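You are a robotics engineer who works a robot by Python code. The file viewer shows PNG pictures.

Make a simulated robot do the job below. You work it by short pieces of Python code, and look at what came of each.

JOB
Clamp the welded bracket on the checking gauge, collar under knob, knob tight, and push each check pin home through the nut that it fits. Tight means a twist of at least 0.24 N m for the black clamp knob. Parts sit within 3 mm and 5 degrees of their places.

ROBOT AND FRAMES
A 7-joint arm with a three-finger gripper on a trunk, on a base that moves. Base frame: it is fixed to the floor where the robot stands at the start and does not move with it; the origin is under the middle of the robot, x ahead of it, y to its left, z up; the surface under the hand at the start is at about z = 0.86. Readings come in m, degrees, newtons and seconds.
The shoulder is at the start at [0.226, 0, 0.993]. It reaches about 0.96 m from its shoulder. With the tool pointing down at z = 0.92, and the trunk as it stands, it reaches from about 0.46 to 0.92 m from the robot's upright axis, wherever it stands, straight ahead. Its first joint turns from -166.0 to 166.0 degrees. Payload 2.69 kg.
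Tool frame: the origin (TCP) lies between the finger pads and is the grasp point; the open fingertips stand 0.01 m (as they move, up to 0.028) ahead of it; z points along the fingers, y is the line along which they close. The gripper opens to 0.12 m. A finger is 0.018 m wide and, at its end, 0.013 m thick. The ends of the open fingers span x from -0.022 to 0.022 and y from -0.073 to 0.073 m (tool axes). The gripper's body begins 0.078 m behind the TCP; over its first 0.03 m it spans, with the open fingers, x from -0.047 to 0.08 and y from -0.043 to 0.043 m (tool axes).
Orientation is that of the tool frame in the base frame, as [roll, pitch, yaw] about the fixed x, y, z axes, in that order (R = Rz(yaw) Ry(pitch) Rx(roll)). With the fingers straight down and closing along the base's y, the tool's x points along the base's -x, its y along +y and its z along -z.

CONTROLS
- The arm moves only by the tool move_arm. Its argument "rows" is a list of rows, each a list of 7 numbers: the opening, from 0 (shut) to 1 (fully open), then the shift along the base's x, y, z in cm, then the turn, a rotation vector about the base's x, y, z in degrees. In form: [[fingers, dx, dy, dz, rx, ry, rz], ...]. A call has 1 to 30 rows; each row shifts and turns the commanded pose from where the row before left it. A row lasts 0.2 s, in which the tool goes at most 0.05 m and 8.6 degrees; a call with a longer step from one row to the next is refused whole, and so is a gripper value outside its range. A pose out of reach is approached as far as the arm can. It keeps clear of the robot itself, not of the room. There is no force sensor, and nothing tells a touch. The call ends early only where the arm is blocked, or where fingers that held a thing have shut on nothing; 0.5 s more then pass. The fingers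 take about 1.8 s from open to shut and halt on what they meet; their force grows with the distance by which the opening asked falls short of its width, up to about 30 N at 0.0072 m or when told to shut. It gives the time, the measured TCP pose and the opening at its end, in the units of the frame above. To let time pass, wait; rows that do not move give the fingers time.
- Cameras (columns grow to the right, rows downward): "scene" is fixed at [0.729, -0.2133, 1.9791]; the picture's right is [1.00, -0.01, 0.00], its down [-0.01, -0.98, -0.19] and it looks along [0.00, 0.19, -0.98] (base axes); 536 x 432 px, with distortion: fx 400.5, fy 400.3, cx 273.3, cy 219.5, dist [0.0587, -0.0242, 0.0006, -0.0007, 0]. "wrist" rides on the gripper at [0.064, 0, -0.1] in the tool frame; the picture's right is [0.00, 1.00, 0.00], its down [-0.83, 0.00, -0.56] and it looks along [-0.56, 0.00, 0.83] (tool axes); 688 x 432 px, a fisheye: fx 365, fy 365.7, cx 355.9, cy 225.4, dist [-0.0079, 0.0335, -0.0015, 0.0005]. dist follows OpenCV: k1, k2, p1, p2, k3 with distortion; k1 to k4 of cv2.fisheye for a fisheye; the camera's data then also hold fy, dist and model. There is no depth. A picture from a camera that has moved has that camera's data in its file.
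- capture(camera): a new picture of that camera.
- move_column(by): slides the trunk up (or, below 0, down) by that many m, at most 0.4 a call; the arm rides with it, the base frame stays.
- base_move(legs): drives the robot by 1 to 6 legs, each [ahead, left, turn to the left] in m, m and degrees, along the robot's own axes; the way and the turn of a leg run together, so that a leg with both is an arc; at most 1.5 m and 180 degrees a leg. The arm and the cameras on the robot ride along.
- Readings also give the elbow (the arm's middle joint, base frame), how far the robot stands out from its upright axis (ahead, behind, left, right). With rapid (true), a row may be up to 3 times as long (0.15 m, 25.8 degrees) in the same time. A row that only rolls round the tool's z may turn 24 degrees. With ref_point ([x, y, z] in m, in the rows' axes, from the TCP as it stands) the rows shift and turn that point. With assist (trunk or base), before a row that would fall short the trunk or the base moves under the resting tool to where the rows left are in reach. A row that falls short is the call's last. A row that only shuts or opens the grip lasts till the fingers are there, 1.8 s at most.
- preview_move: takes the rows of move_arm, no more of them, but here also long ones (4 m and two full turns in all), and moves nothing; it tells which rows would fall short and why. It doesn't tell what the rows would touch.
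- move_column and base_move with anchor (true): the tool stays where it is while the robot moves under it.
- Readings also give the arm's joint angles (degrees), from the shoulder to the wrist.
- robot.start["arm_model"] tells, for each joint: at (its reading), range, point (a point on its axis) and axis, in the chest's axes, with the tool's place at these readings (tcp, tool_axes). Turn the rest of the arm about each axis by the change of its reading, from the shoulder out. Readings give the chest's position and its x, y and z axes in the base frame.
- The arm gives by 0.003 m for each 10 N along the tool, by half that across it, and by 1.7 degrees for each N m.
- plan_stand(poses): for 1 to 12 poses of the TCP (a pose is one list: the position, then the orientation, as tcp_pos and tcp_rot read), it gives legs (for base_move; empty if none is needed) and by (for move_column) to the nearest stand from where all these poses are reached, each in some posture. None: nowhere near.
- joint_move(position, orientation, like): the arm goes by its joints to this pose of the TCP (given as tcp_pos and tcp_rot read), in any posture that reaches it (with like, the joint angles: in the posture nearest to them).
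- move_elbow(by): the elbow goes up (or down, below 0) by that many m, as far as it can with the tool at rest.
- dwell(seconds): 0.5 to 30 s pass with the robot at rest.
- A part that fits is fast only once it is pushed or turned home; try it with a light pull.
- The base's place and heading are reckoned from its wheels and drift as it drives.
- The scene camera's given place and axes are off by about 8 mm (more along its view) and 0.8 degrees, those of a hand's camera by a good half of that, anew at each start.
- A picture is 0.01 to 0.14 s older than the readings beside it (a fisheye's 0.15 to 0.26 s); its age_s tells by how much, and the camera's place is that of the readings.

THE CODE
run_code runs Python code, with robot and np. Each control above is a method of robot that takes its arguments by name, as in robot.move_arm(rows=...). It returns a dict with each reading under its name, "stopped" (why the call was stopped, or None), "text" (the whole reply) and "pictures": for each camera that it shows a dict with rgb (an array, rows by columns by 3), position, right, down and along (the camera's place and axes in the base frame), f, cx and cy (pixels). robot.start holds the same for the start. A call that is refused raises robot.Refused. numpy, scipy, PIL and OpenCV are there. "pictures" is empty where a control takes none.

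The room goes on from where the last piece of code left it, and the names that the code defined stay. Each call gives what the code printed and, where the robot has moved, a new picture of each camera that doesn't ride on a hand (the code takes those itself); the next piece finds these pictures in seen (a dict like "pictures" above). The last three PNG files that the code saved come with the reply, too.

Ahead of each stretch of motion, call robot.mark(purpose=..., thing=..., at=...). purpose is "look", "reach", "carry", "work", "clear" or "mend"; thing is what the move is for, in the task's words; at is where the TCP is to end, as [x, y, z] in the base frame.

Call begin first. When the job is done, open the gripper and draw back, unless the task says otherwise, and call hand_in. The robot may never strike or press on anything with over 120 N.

Request:
begin()

```text
The code runs in /workdir/runs/start0.
time: 0.0
tcp_pos: [0.5737, -0.0235, 1.1012]
tcp_rot: [179.9, -0.1, -180.0]
grip_width: 0.1199
joint angles: [65.9, 115.2, -51.8, 105.9, -51.7, 114.9, -122.3]
elbow: [0.3841, -0.2781, 1.1679]
trunk travel left (down, up): [-0.57, 0.043]
robot x, y, heading: [0.0046, 0.0012, -0.1]
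stands out: [0.624, 0.306, 0.306, 0.346]
chest position: [0.1264, 0.0002, 0.9931]
chest axes: [[1.0, 0.0, 0.0], [0.0, 1.0, 0.0], [0.0, 0.0, 1.0]]
at 0 s; pictures: scene
```

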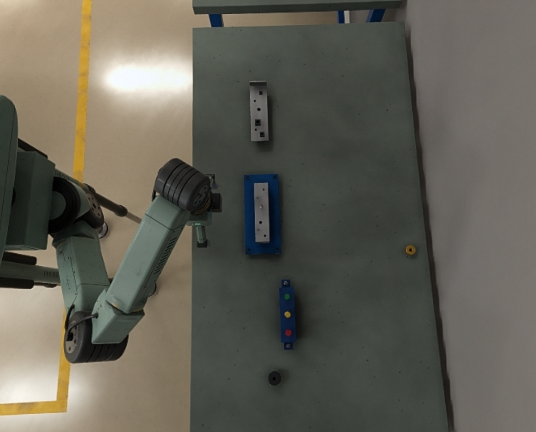

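```python
from PIL import Image
import cv2
print(robot.start.keys())
print(robot.start['arm_model'])
s=robot.capture(camera='scene')['pictures']['scene']
w=robot.capture(camera='wrist')['pictures']['wrist']
print({k:v for k,v in s.items() if k!='rgb'})
print({k:v for k,v in w.items() if k!='rgb'})
def crop(p,x0,y0,x1,y1,k,name,gain=1.0):
    a=p['rgb'][y0:y1,x0:x1].astype(np.float32)*gain
    a=np.clip(a,0,255).astype(np.uint8)
    Image.fromarray(cv2.resize(a,None,fx=k,fy=k,interpolation=cv2.INTER_CUBIC)).save(name)
crop(s,215,65,315,270,6,'a.png',1.5)
crop(s,240,265,330,395,8,'b.png',1.6)
crop(w,0,0,688,432,2,'c.png')
```

```text
dict_keys(['stopped', 'text', 'time', 'tcp_pos', 'tcp_rot', 'grip_width', 'joint angles', 'elbow', 'trunk travel left (down, up)', 'robot x, y, heading', 'stands out', 'chest position', 'chest axes', 'pictures', 'arm_model'])
{'at': [65.89, 115.2, -51.78, 105.92, -51.65, 114.9, -122.34], 'range': [[-164.0, 164.0], [-66.0, 124.0], [-147.0, 147.0], [2.0, 147.0], [-164.0, 164.0], [-115.0, 115.0], [-172.0, 172.0]], 'point': [[0.1, 0.0, 0.1], [0.1, 0.0, 0.0], [0.1399, -0.0892, 0.046], [0.2546, -0.2775, 0.173], [0.3288, -0.2118, 0.2414], [0.4475, -0.0242, 0.3446], [0.4476, -0.0242, 0.2746]], 'axis': [[0.0, 0.0, -1.0], [-0.9128, -0.4084, 0.0], [0.3696, -0.8259, 0.4258], [-0.7013, 0.0527, 0.7109], [0.4848, 0.7663, 0.4215], [-0.845, 0.5348, -0.0005], [0.0006, 0.0001, -1.0]], 'slides': [False, False, False, False, False, False, False], 'tcp': [0.4477, -0.0242, 0.1092], 'tool_axes': [[-1.0, -0.0001, -0.0006], [-0.0001, 1.0, 0.0001], [0.0006, 0.0001, -1.0]]}
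{'position': array([ 0.729 , -0.2133,  1.9791]), 'right': array([ 1.    , -0.0093,  0.    ]), 'down': array([-0.0091, -0.9817, -0.1904]), 'along': array([ 0.0018,  0.1904, -0.9817]), 'f': 400.5, 'cx': 273.3, 'cy': 219.5, 'fy': 400.3, 'dist': array([ 0.0587, -0.0242,  0.0006, -0.0007,  0.    ]), 'model': 'radial', 'age_s': 0.115}
{'position': array([ 0.5086, -0.0239,  1.2011]), 'right': array([-0.0037,  1.    ,  0.001 ]), 'down': array([0.8312, 0.0025, 0.556 ]), 'along': array([ 0.556 ,  0.0029, -0.8312]), 'f': 365.0, 'cx': 355.9, 'cy': 225.4, 'fy': 365.7, 'dist': array([-0.0079,  0.0335, -0.0015,  0.0005]), 'model': 'fisheye', 'age_s': 0.249}
at 0 s; pictures: a.png, b.png, c.png
```

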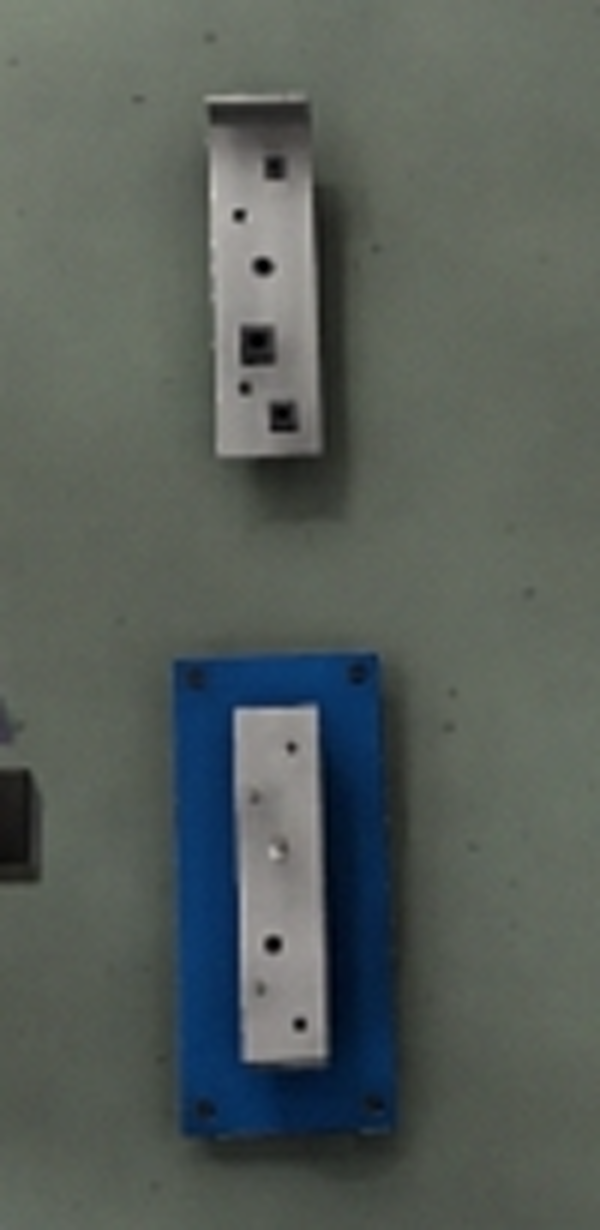

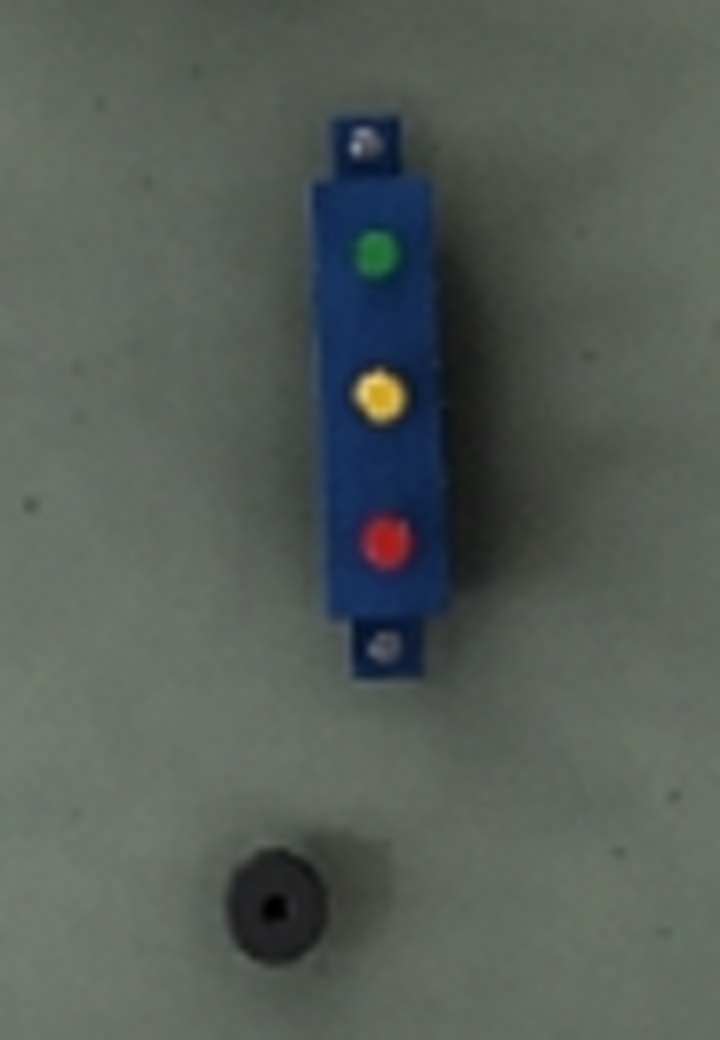

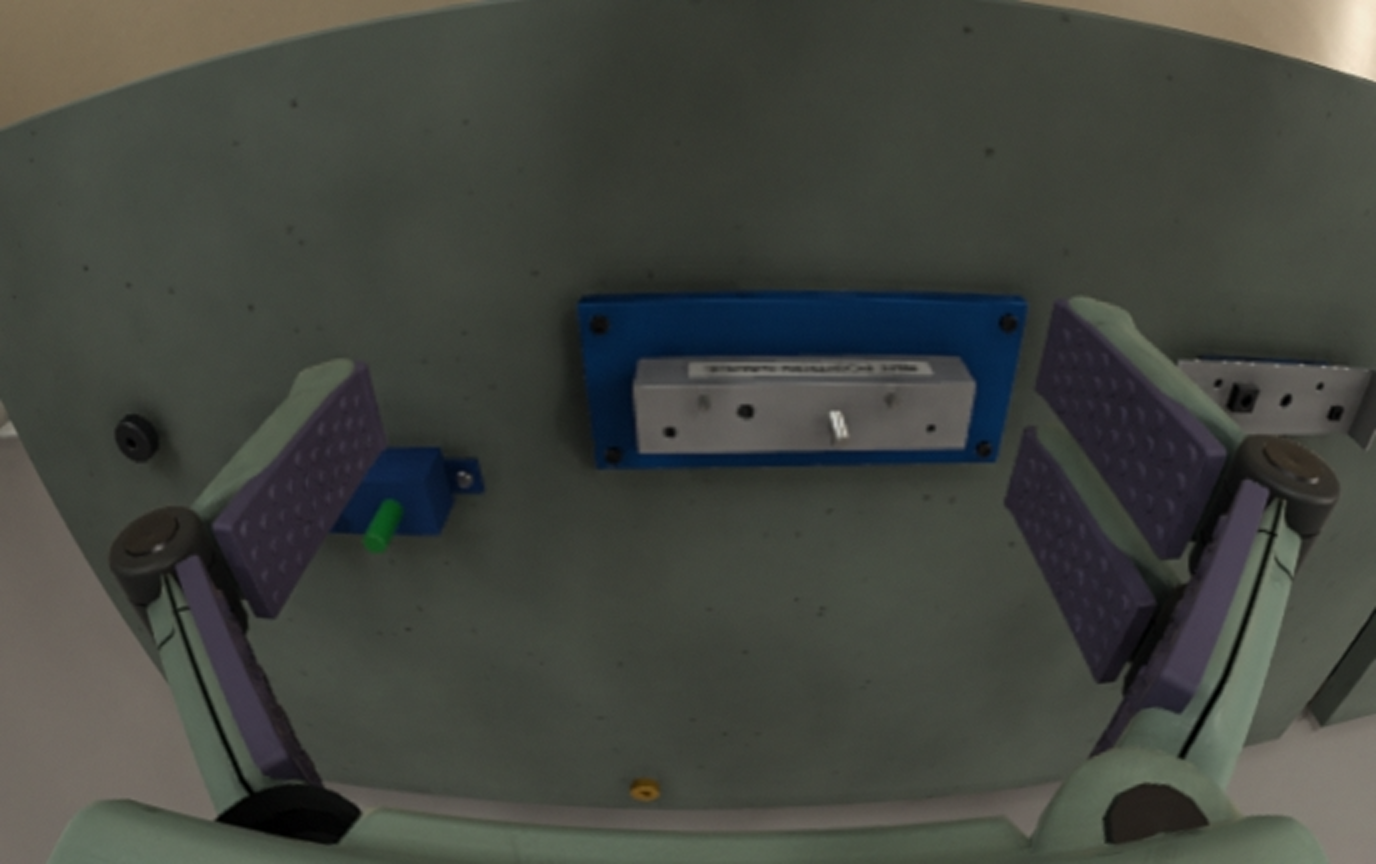

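```python
from scipy.spatial.transform import Rotation as Rot
from scipy.optimize import least_squares
np.set_printoptions(precision=4,suppress=True,linewidth=160)
def Kof(p): return np.array([[p['f'],0,p['cx']],[0,p['fy'],p['cy']],[0,0,1.]])
def Rof(p):
    R=np.stack([p['right'],p['down'],p['along']],1).astype(float)
    u,_,vt=np.linalg.svd(R); return u@vt
def camray(p,uv):
    uv=np.array(uv,float).reshape(-1,1,2)
    if p['model']=='fisheye': n=cv2.fisheye.undistortPoints(uv,Kof(p),np.array(p['dist'],float))
    else: n=cv2.undistortPoints(uv,Kof(p),np.array(p['dist'],float))
    n=n.reshape(-1,2); d=np.c_[n,np.ones(len(n))]
    return d/np.linalg.norm(d,axis=1,keepdims=True)
def ray(p,uv): return camray(p,uv)@Rof(p).T
def onz(p,uv,z):
    d=ray(p,uv); o=np.array(p['position'])
    return np.squeeze(o+d*((z-o[2])/d[:,2])[:,None])
def camproj(p,c):
    c=np.array(c,float).reshape(-1,1,3)
    if p['model']=='fisheye': uv,_=cv2.fisheye.projectPoints(c,np.zeros(3),np.zeros(3),Kof(p),np.array(p['dist'],float))
    else: uv,_=cv2.projectPoints(c,np.zeros(3),np.zeros(3),Kof(p),np.array(p['dist'],float))
    return uv.reshape(-1,2)
def proj(p,X):
    return camproj(p,(np.array(X,float).reshape(-1,3)-p['position'])@Rof(p))
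def tri(obs):
    A=np.zeros((3,3));b=np.zeros(3)
    for p,uv in obs:
        d=ray(p,uv)[0];M=np.eye(3)-np.outer(d,d);A+=M;b+=M@p['position']
    X=np.linalg.solve(A,b)
    return X,[np.round(proj(p,X)[0]-uv,1) for p,uv in obs]
def crop(p,x0,y0,x1,y1,k,name,gain=1.0,grid=10,marks=None,gamma=1.0):
    a=p['rgb'][y0:y1,x0:x1].astype(np.float32)*gain
    a=(np.clip(a/255,0,1)**gamma*255).astype(np.uint8)
    im=cv2.resize(a,None,fx=k,fy=k,interpolation=cv2.INTER_CUBIC).copy()
    if grid:
        for x in range(-(-x0//grid)*grid,x1,grid):
            X=int((x-x0+.5)*k); cv2.line(im,(X,0),(X,8),(255,255,0),1); cv2.putText(im,str(x),(X-12,20),0,0.38,(255,255,0),1)
        for y in range(-(-y0//grid)*grid,y1,grid):
            Y=int((y-y0+.5)*k); cv2.line(im,(0,Y),(8,Y),(255,255,0),1); cv2.putText(im,str(y),(10,Y+4),0,0.38,(255,255,0),1)
    if marks is not None:
        for u,v in np.array(marks).reshape(-1,2):
            cv2.circle(im,(int(round((u-x0+.5)*k-.5)),int(round((v-y0+.5)*k-.5))),1,(255,0,0),-1)
    Image.fromarray(im).save(name)
def cap(cam,n=6):
    ps=[robot.capture(camera=cam) for i in range(n)]
    p=dict(ps[-1]['pictures'][cam]); p['rgb']=np.mean([q['pictures'][cam]['rgb'].astype(np.float32) for q in ps],0)
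    p['keys']={k:v for k,v in ps[-1].items() if k not in('pictures',)}
    return p
s0=cap('scene',10); w0=cap('wrist',10)
print(w0['keys'])
print(np.abs(s0['rgb']-s['rgb']).mean(),np.abs(w0['rgb']-w['rgb']).mean())
crop(w0,280,135,525,245,6,'a.png',1.5)
crop(w0,578,165,688,235,12,'b.png',1.7)
crop(s0,385,225,435,275,16,'c.png',1.5)
```

```text
{'stopped': None, 'text': 'taken', 'taken': ''}
0.63976794 2.5197692
at 0 s; pictures: a.png, b.png, c.png
```

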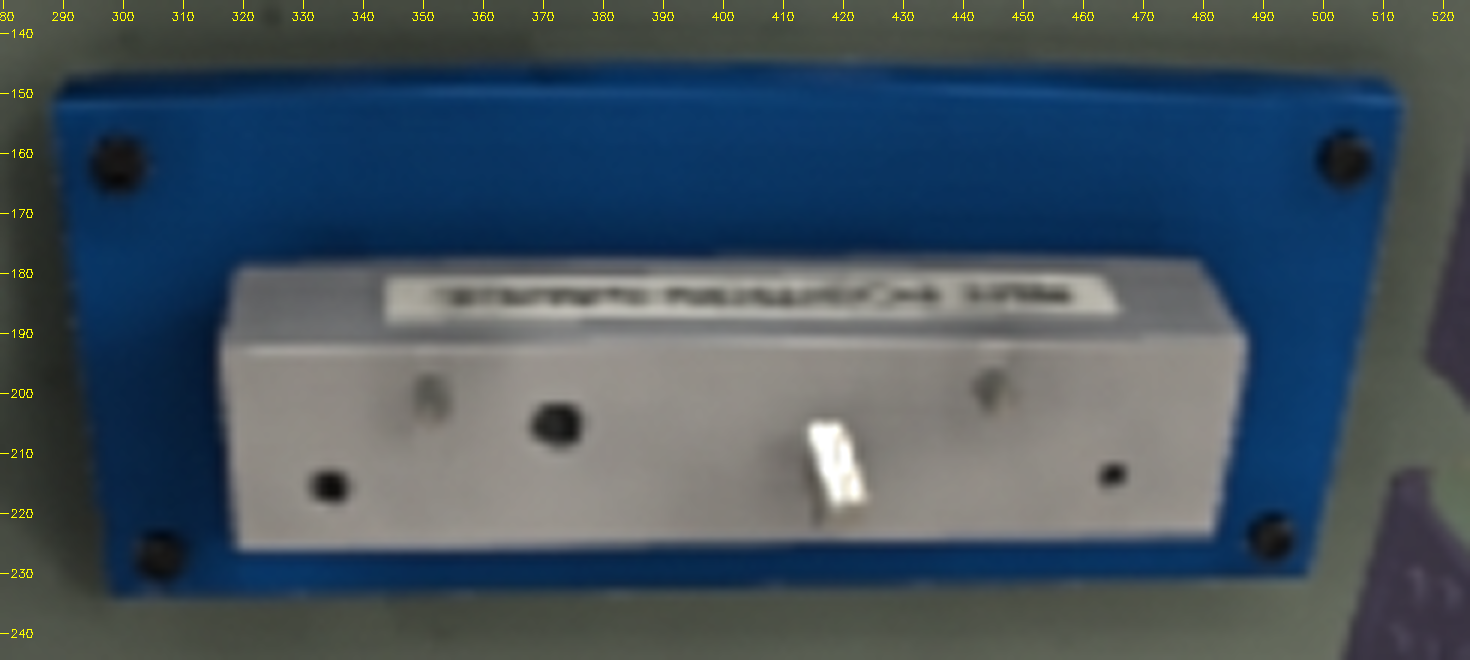

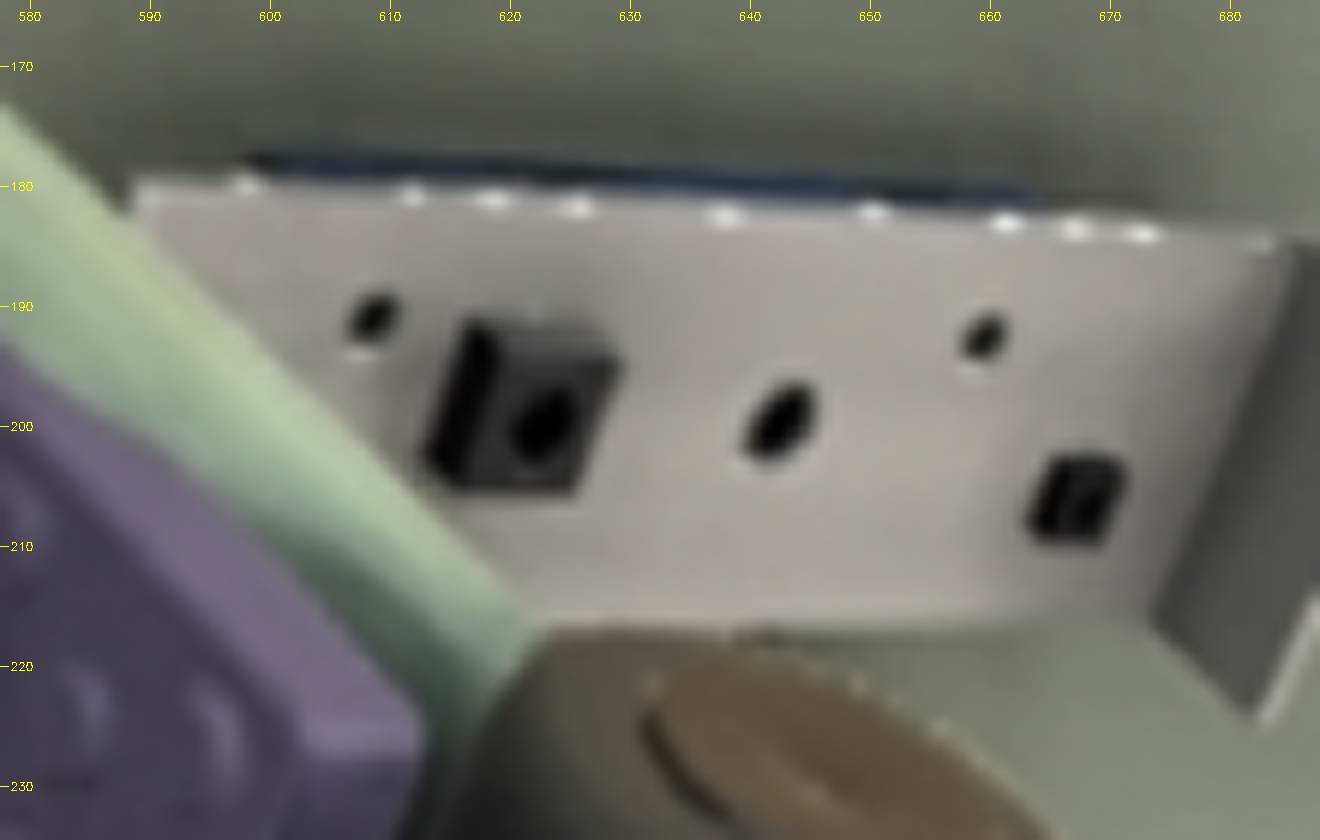

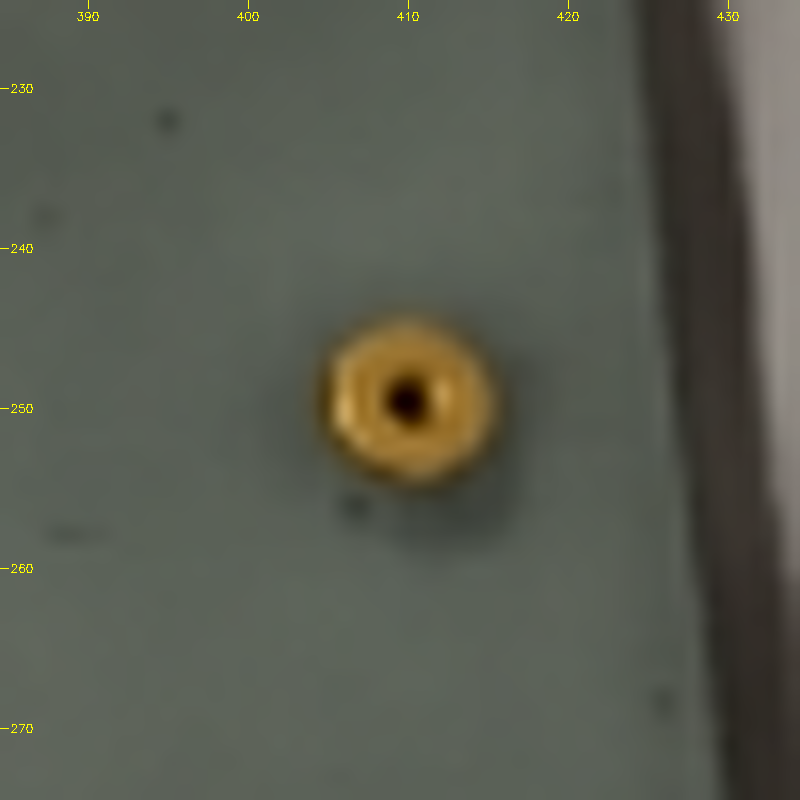

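```python
def blob(p,uv,r,dark=True,it=3,frac=0.5):
    g=p['rgb'].astype(np.float32).mean(2)
    u,v=uv;k=8
    for i in range(it):
        xs=u+np.arange(-r*k,r*k+1)/k; ys=v+np.arange(-r*k,r*k+1)/k
        X,Y=np.meshgrid(xs,ys); a=cv2.remap(g,X.astype(np.float32),Y.astype(np.float32),cv2.INTER_CUBIC)
        if not dark: a=-a
        R=np.hypot(X-u,Y-v); bg=np.median(a[(R<=r)&(R>r*.85)]); lo=a[R<=r*.7].min()
        m=(a<lo+(bg-lo)*frac)&(R<=r)
        n,lab=cv2.connectedComponents(m.astype(np.uint8))
        idx=np.unravel_index(np.argmin(np.where(R<=r*.7,a,1e9)),a.shape); m=lab==lab[idx]
        u,v=X[m].mean(),Y[m].mean()
    return np.array([u,v]),2*np.sqrt(m.sum()/np.pi)/k
def c6(x,y): return (215+x/6-.5,65+y/6-.5)
F0={'gS':(c6(291.5,747),(465,213.6),2.5,5),'gL':(c6(273,944),(372.3,205.3),3,7),'gM':(c6(300,1023.5),(334.5,215.5),3,6),
'b1':(c6(196,679),(503.5,161),3,7),'b2':(c6(357,673),(491.5,224),3,6),'b3':(c6(204,1110),(299.2,162),3,7),'b4':(c6(374,1104),(306.2,227),3,6),
'pA':(c6(239,215),(659.5,192.5),2.5,4),'pB':(c6(245,387),(608.5,191),2.5,4),'pC':(c6(262,266),(642.5,199.7),3,6)}
O0={}
for n,(a,b,ra,rb) in F0.items():
    if n[0]!='b': (a,da),(b,db)=blob(s0,a,ra),blob(w0,b,rb)
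    else: da=db=0
    O0[n]=(np.array(a),np.array(b))
    print(n,a,b,round(da,2),round(db,2),tri([(s0,a),(w0,b)]))
print('collar',tri([(s0,(409.9,249.5)),(w0,(322.5,396))]),onz(s0,(409.9,249.5),.875))
print('knob',tri([(s0,(240+275/8-.5,265+907/8-.5)),(w0,(65.5,219.5))]))
print('green',tri([(s0,(240+375/8-.5,265+254/8-.5)),(w0,(187.5,271))]))
crop(w0,40,190,100,250,14,'a.png',2)
crop(w0,150,210,250,290,10,'b.png',2)
crop(w0,300,375,345,415,20,'c.png',2)
```

```text
gS [263.1151 189.0953] [465.0425 213.6783] 1.63 3.62 (array([0.7028, 0.0882, 0.8883]), [array([-0.1, -0.9]), array([-2.3, -0.1])])
gL [260.0853 221.9137] [372.519  205.2925] 2.64 7.52 (array([ 0.6944, -0.0071,  0.8867]), [array([ 0.1, -0.3]), array([-0.8, -0.2])])
gM [264.5258 235.2562] [334.5847 215.6677] 1.96 5.33 (array([ 0.7066, -0.045 ,  0.8871]), [array([ 0.1, -0.2]), array([-0.5, -0.2])])
b1 (247.16666666666666, 177.66666666666669) (503.5, 161) 0 0 (array([0.6551, 0.1323, 0.8578]), [array([-0.4, -1.1]), array([-3.1,  0.3])])
b2 (274.0, 176.66666666666669) (491.5, 224) 0 0 (array([0.7336, 0.1331, 0.8613]), [array([-0.2, -1. ]), array([-2.5,  0.1])])
b3 (248.5, 249.5) (299.2, 162) 0 0 (array([ 0.6604, -0.0813,  0.8572]), [array([-0.1,  0.1]), array([0.3, 0.1])])
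b4 (276.8333333333333, 248.5) (306.2, 227) 0 0 (array([ 0.7401, -0.0792,  0.8586]), [array([-0.,  0.]), array([0.1, 0. ])])
pA [254.4151 100.3915] [659.6114 192.7483] 1.92 3.21 (array([0.6752, 0.3628, 0.8789]), [array([-1.2, -1.1]), array([-3. ,  1.6])])
pB [255.3656 129.1679] [608.7471 191.0991] 1.99 3.62 (array([0.6782, 0.2745, 0.8757]), [array([-1. , -1.2]), array([-3.3,  1.3])])
pC [258.3857 108.9196] [642.638  199.7503] 2.85 5.28 (array([0.6869, 0.3365, 0.8779]), [array([-1.1, -1.2]), array([-3.1,  1.5])])
collar (array([ 1.1112, -0.0838,  0.861 ]), [array([ 0.1, -0.5]), array([-0.7, -0.2])]) [ 1.1061 -0.0867  0.875 ]
knob (array([ 0.726 , -0.4198,  0.8671]), [array([-1. ,  0.8]), array([1.7, 1.5])])
green (array([ 0.7627, -0.2114,  0.9148]), [array([-0.2,  0.2]), array([0.5, 0.3])])
at 0 s; pictures: a.png, b.png, c.png
```

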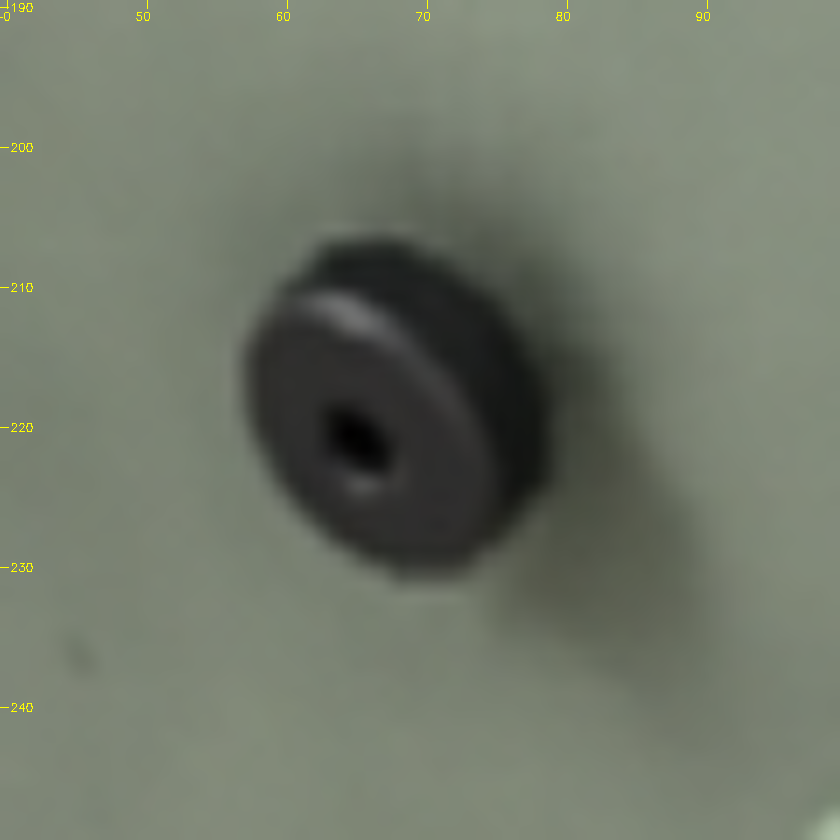

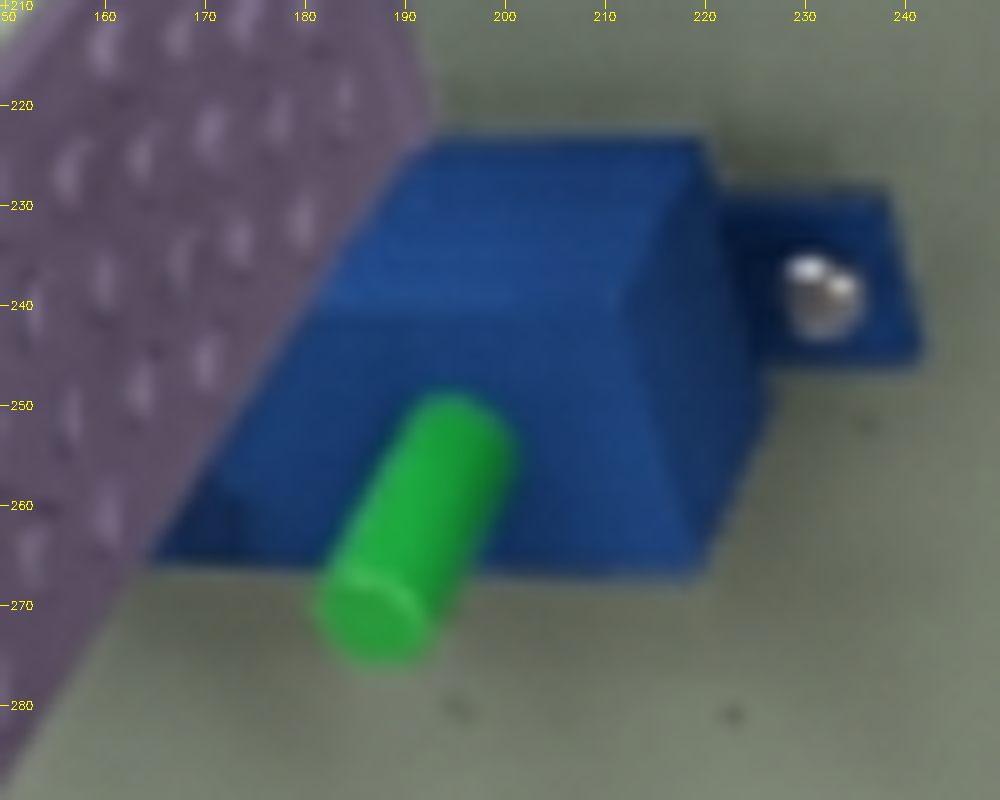

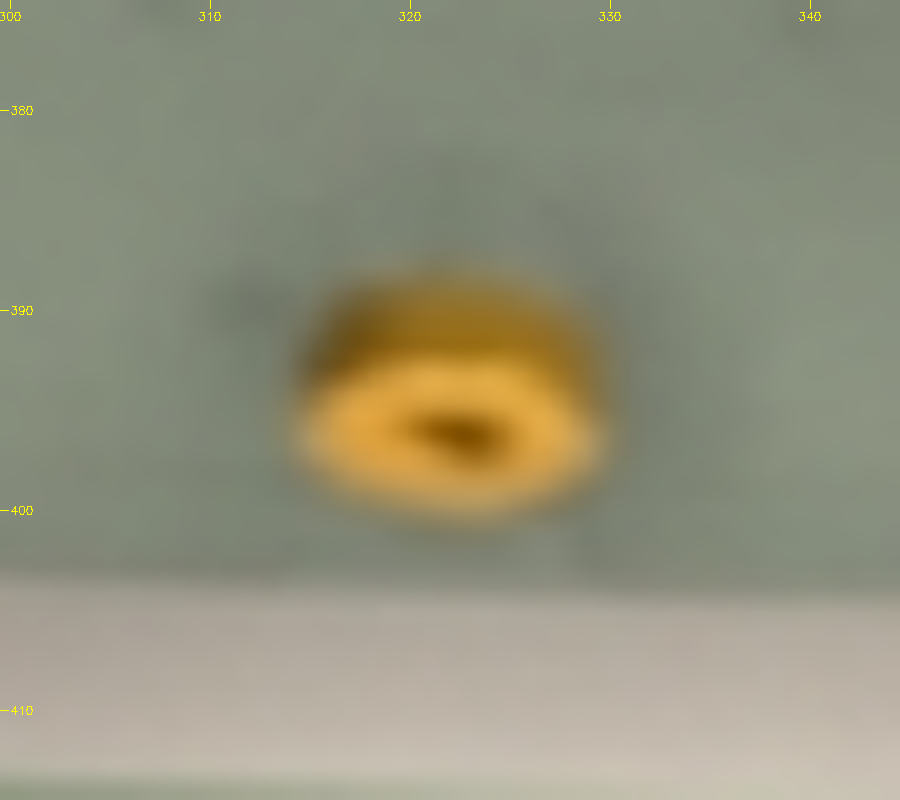

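```python
for uv in [(192,60),(191,400),(140,220)]: print(onz(s0,uv,.855))
def ps(poses):
    r=robot.plan_stand(poses=poses); return r['text']
print(ps([[1.11,-.085,.875,180,0,180]]))
print(ps([[1.11,-.085,.875,180,0,180],[1.11,-.085,.93,180,0,180]]))
print(ps([[1.11,-.085,.875,180,0,180],[.697,.037,.97,180,0,180],[.697,.037,.91,180,0,90],[.687,.32,.89,180,0,90],[.726,-.42,.875,180,0,180],[.765,-.26,.98,180,0,180]]))
for yaw in (90,-90):
    print(yaw,ps([[.687,.32,.89,180,0,yaw],[.687,.32,.97,180,0,yaw],[.697,.025,.97,180,0,yaw],[.697,.025,.9,180,0,yaw]]))
for rz in (90,-90):
    print(rz,robot.preview_move(rows=[[1,11.3,34,-10,0,0,rz],[1,0,0,-11,0,0,0],[1,0,0,8,0,0,0],[1,1,-30,0,0,0,0],[1,0,0,-7,0,0,0]]))
crop(s0,0,100,240,380,4,'a.png',1.4,grid=20)
crop(s0,170,0,430,60,5,'b.png',1.6,grid=20)
```

```text
[0.4867 0.5052 0.855 ]
[ 0.5131 -0.4709  0.855 ]
[0.3526 0.0069 0.855 ]
legs: [[0.375, 0.0, 0.0]]
by: 0.0
legs: [[0.375, 0.0, 0.0]]
by: 0.0
legs: [[0.3, -0.15, 0.0]]
by: 0.0
90 legs: [[0.075, 0.0, 0.0]]
by: 0.0
-90 legs: [[0.075, 0.0, 0.0]]
by: 0.0
90 {'stopped': None, 'text': 'would fall short: row 1, 2, 3, 4, 5 (row 1: joint 6, 7 at its end (1 is at the shoulder); short by 0.078 m and 19.0 degrees; another posture of the arm reaches the last pose; with assist the robot looks for a place from which the rows are in reach)', 'would fall short': 'row 1, 2, 3, 4, 5 (row 1: joint 6, 7 at its end (1 is at the shoulder); short by 0.078 m and 19.0 degrees; another posture of the arm reaches the last pose; with assist the robot looks for a place from which the rows are in reach)', 'pictures': {}}
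-90 {'stopped': None, 'text': 'every row is in reach', 'every row is in reach': '', 'pictures': {}}
at 0 s; pictures: scene, a.png, b.png
```

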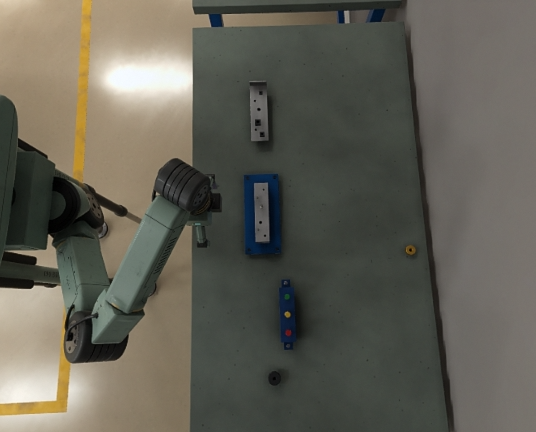

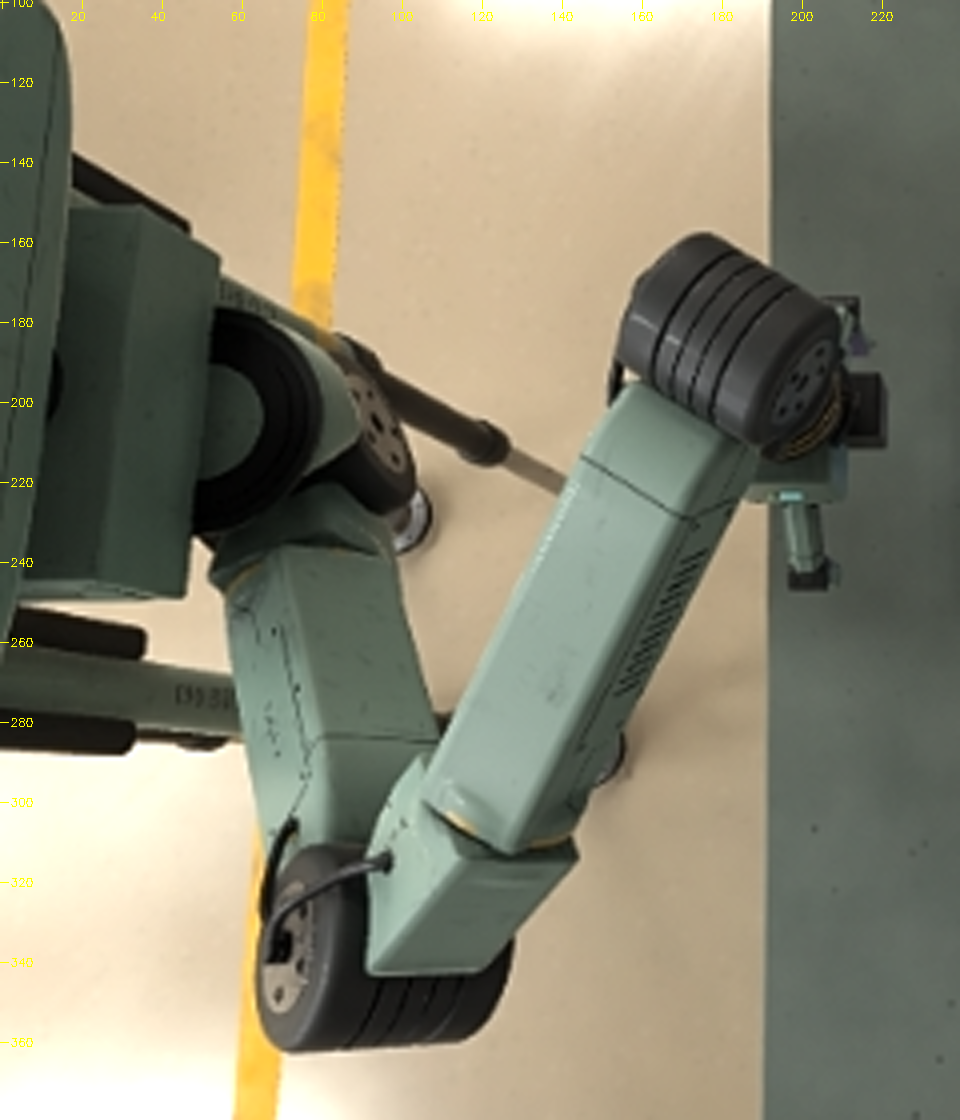

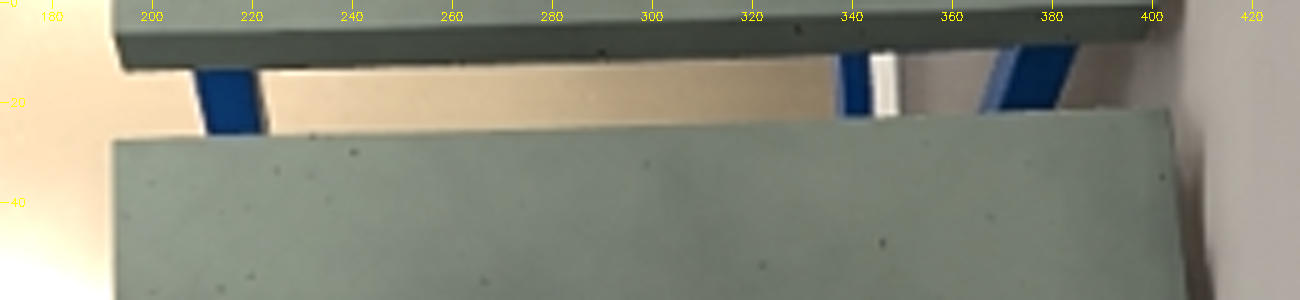

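```python
def Rrpy(r): return Rot.from_euler('xyz',r,degrees=True)
def Rdown(yaw): return Rrpy([180,0,yaw])
CMD={'p':np.array([0.5739,-0.0238,1.1016]),'R':Rdown(180),'g':1.0}
LOG=[]; LAST={'r':robot.start}
def mkrows(wps,g=None,vmax=0.04,wmax=7.5,nmin=2,ease=True,gspan=(0,1)):
    # wps: list of (pos, Rotation or None); smooth path through them
    P=[CMD['p']];Rs=[CMD['R']]
    for p,R in wps: P.append(np.array(p,float)); Rs.append(R if R is not None else Rs[-1])
    rv=[(Rs[i+1]*Rs[i].inv()).as_rotvec() for i in range(len(wps))]
    c=np.array([max(np.linalg.norm(P[i+1]-P[i])/vmax,np.degrees(np.linalg.norm(rv[i]))/wmax,1e-6) for i in range(len(wps))])
    T=c.sum(); cs=np.r_[0,np.cumsum(c)]
    n=max(nmin,int(np.ceil(T+(1.0 if ease else 0))))
    wt=np.ones(n)
    if ease and n>=3: wt[0]=wt[-1]=.5
    ss=np.r_[0,np.cumsum(wt)]/wt.sum()*T
    def at(s):
        i=min(max(np.searchsorted(cs,s,side='right')-1,0),len(c)-1); f=(s-cs[i])/c[i]
        return P[i]+f*(P[i+1]-P[i]),Rot.from_rotvec(rv[i]*f)*Rs[i]
    rows=[];g0=CMD['g'];g1=g0 if g is None else g
    for k in range(n):
        (p0,R0),(p1,R1)=at(ss[k]),at(ss[k+1])
        f=np.clip(((k+1)/n-gspan[0])/(gspan[1]-gspan[0]),0,1)
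        rows.append([float(g0+(g1-g0)*f)]+list(map(float,(p1-p0)*100))+list(map(float,np.degrees((R1*R0.inv()).as_rotvec()))))
    return rows
def show(r):
    e=(Rrpy(r['tcp_rot'])*CMD['R'].inv()).as_rotvec(degrees=True)
    print('t',r['time'],'stop',r['stopped'],'tcp',r['tcp_pos'],r['tcp_rot'],'w',r['grip_width'],'| err mm',np.round((np.array(r['tcp_pos'])-CMD['p'])*1000,1),'deg',np.round(e,2),'q',r['joint angles'])
def run(rows,**kw):
    r=robot.move_arm(rows=rows,**kw)
    for w_ in rows:
        CMD['p']=CMD['p']+np.array(w_[1:4])/100; CMD['R']=Rot.from_rotvec(w_[4:7],degrees=True)*CMD['R']; CMD['g']=w_[0]
    LAST['r']=r; LOG.append((CMD['p'].copy(),CMD['R'],r['tcp_pos'],r['tcp_rot'],r['grip_width'])); show(r)
    if r['stopped'] or 'short' in r['text']: print(r['text'])
    return r
def go(wps,g=None,check=True,**kw):
    rows=mkrows(wps,g,**kw)
    if check:
        t=robot.preview_move(rows=rows)['text']
        if 'every row' not in t: print('NOT MOVED',t); return None
    return run(rows)
def grip(g): return run([[g,0,0,0,0,0,0]])
W={}
def snap(name,n=6):
    p=cap('wrist',n); p['cmd']=(CMD['p'].copy(),CMD['R']); r=LAST['r']; p['read']=(np.array(r['tcp_pos']),Rrpy(r['tcp_rot'])); p['w']=r['grip_width']; p['q']=r['joint angles']; p['stand']=CMD.get('stand',0); W[name]=p; return p
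w0['cmd']=(CMD['p'].copy(),CMD['R']); w0['read']=(np.array(robot.start['tcp_pos']),Rrpy(robot.start['tcp_rot'])); w0['stand']=0; w0['w']=.12; W['w0']=w0
robot.mark(purpose='reach',thing='welded bracket',at=[0.687,0.325,0.895])
r=go([([0.632,0.13,1.045],Rdown(138))])
print(r['text'],r['pictures'].keys())
w1=snap('w1'); crop(w1,0,0,688,432,2,'a.png',1.4,grid=20)
```

```text
t 1.9 stop None tcp [0.6314, 0.132, 1.0443] [-179.9, 0.2, 137.8] w 0.1199 | err mm [-0.6  2.  -0.7] deg [-0.21 -0.08 -0.2 ] q [40.9, 118.0, -67.6, 100.5, -57.5, 104.4, -68.4]
time: 1.9
tcp_pos: [0.6314, 0.132, 1.0443]
tcp_rot: [-179.9, 0.2, 137.8]
grip_width: 0.1199
joint angles: [40.9, 118.0, -67.6, 100.5, -57.5, 104.4, -68.4]
elbow: [0.4819, -0.1774, 1.1743]
joints allow a turn about the tool's z of: [240.0, -110.0]
trunk travel left (down, up): [-0.57, 0.043]
robot x, y, heading: [0.0046, 0.0012, -0.1]
stands out: [0.701, 0.306, 0.306, 0.306]
chest position: [0.1254, -0.0004, 0.9929]
chest axes: [[1.0, 0.0, -0.0001], [0.0, 1.0, -0.0001], [0.0001, 0.0001, 1.0]] dict_keys([])
at 2 s; pictures: scene, a.png
```

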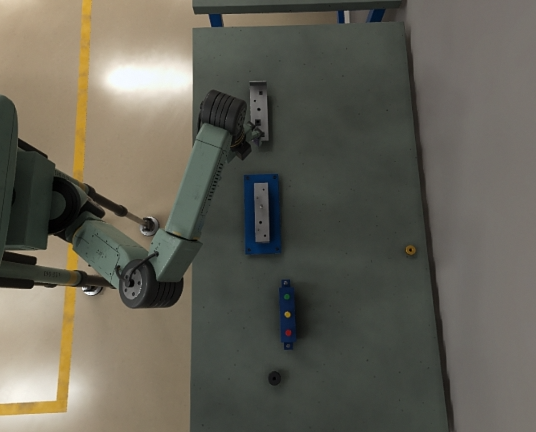

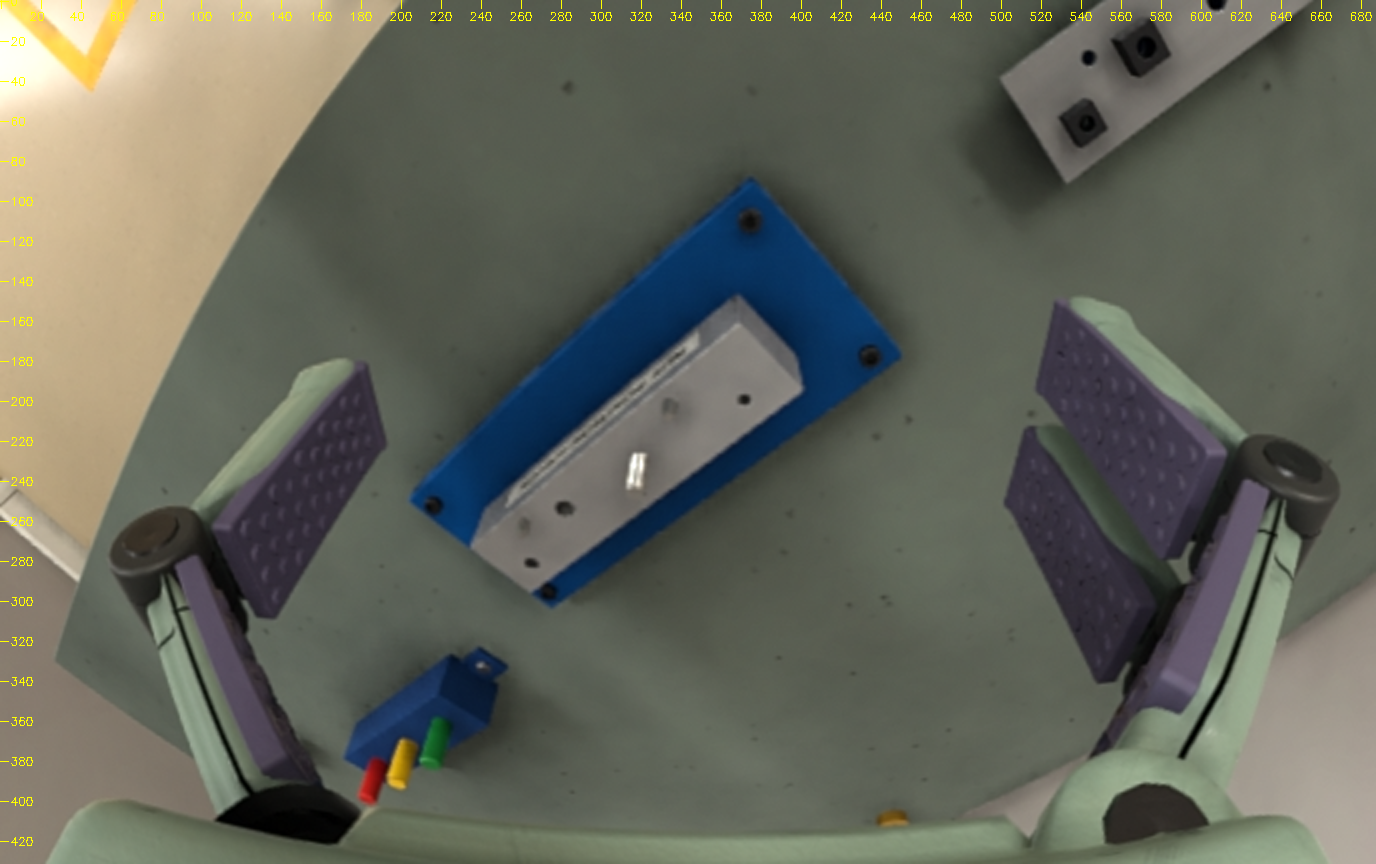

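```python
s1=cap('scene',4)
r=go([([0.686,0.325,0.985],Rdown(91.5))],g=0.65)
w2=snap('w2'); crop(w2,0,0,688,432,2,'a.png',1.3,grid=20)
for k,p in W.items():
    Rt=p['read'][1].as_matrix()
    print(k,Rt.T@(p['position']-p['read'][0]),Rot.from_matrix(Rt.T@Rof(p)).as_rotvec(degrees=True))
```

```text
t 3.8 stop None tcp [0.6845, 0.3242, 0.9857] [-179.7, 0.5, 91.6] w 0.0781 | err mm [-1.5 -0.8  0.7] deg [-0.51  0.29  0.1 ] q [6.6, 115.7, -86.4, 76.7, -65.5, 99.4, -18.8]
w0 [ 0.0653 -0.0002 -0.0998] [-26.5407 -26.5072  86.9144]
w1 [ 0.0634 -0.0021 -0.0998] [-26.4615 -26.4377  86.9555]
w2 [ 0.0634 -0.0017 -0.0992] [-26.3978 -26.3009  86.8381]
at 4 s; pictures: scene, a.png
```

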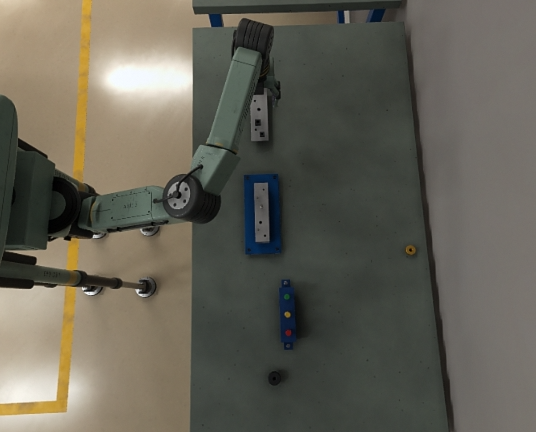

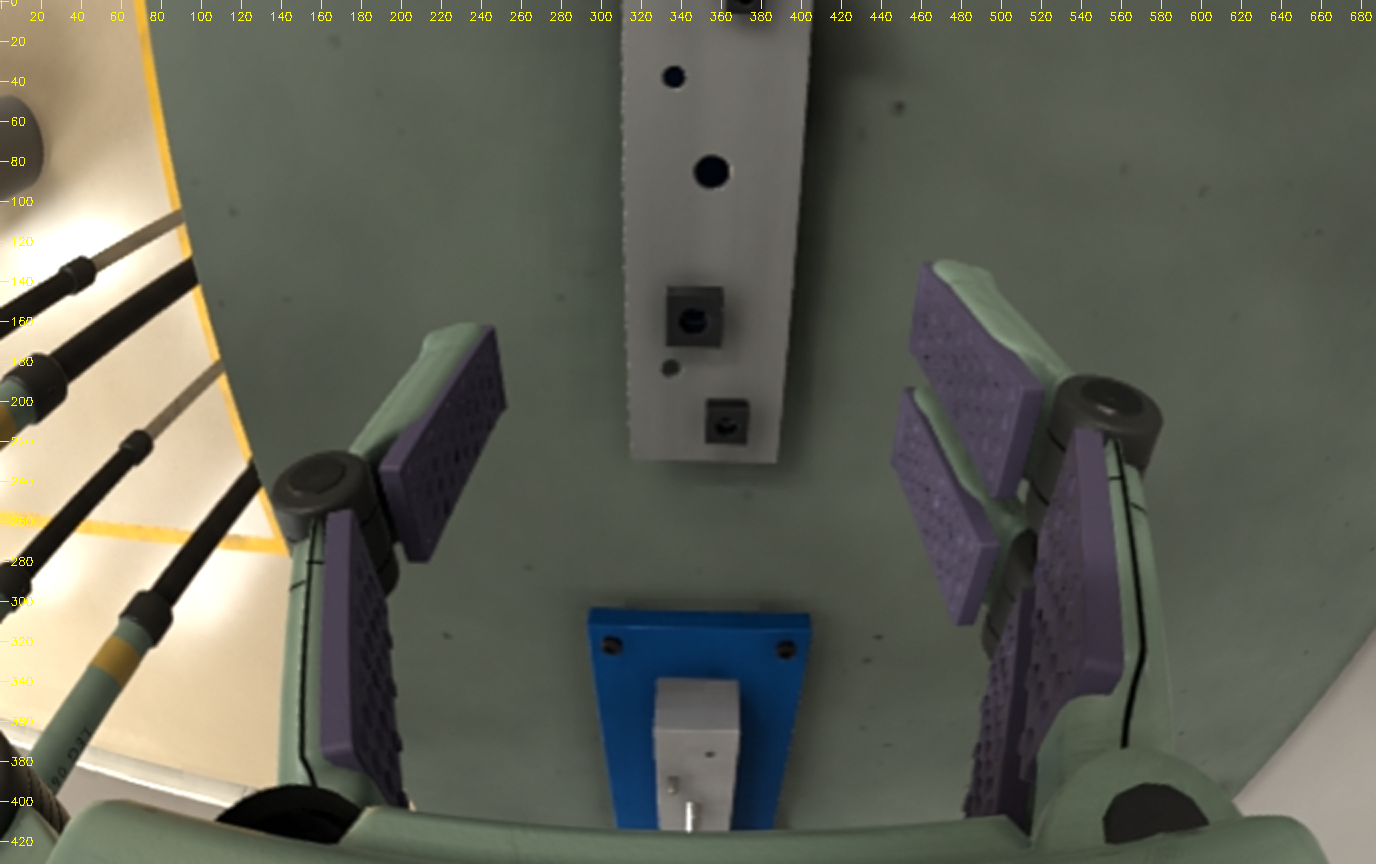

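```python
crop(w1,195,80,460,310,5,'a.png',1.7)
crop(w2,285,295,415,420,9,'b.png',1.7)
crop(w2,295,130,415,240,9,'c.png',1.9)
```

```text
at 4 s; pictures: a.png, b.png, c.png
```

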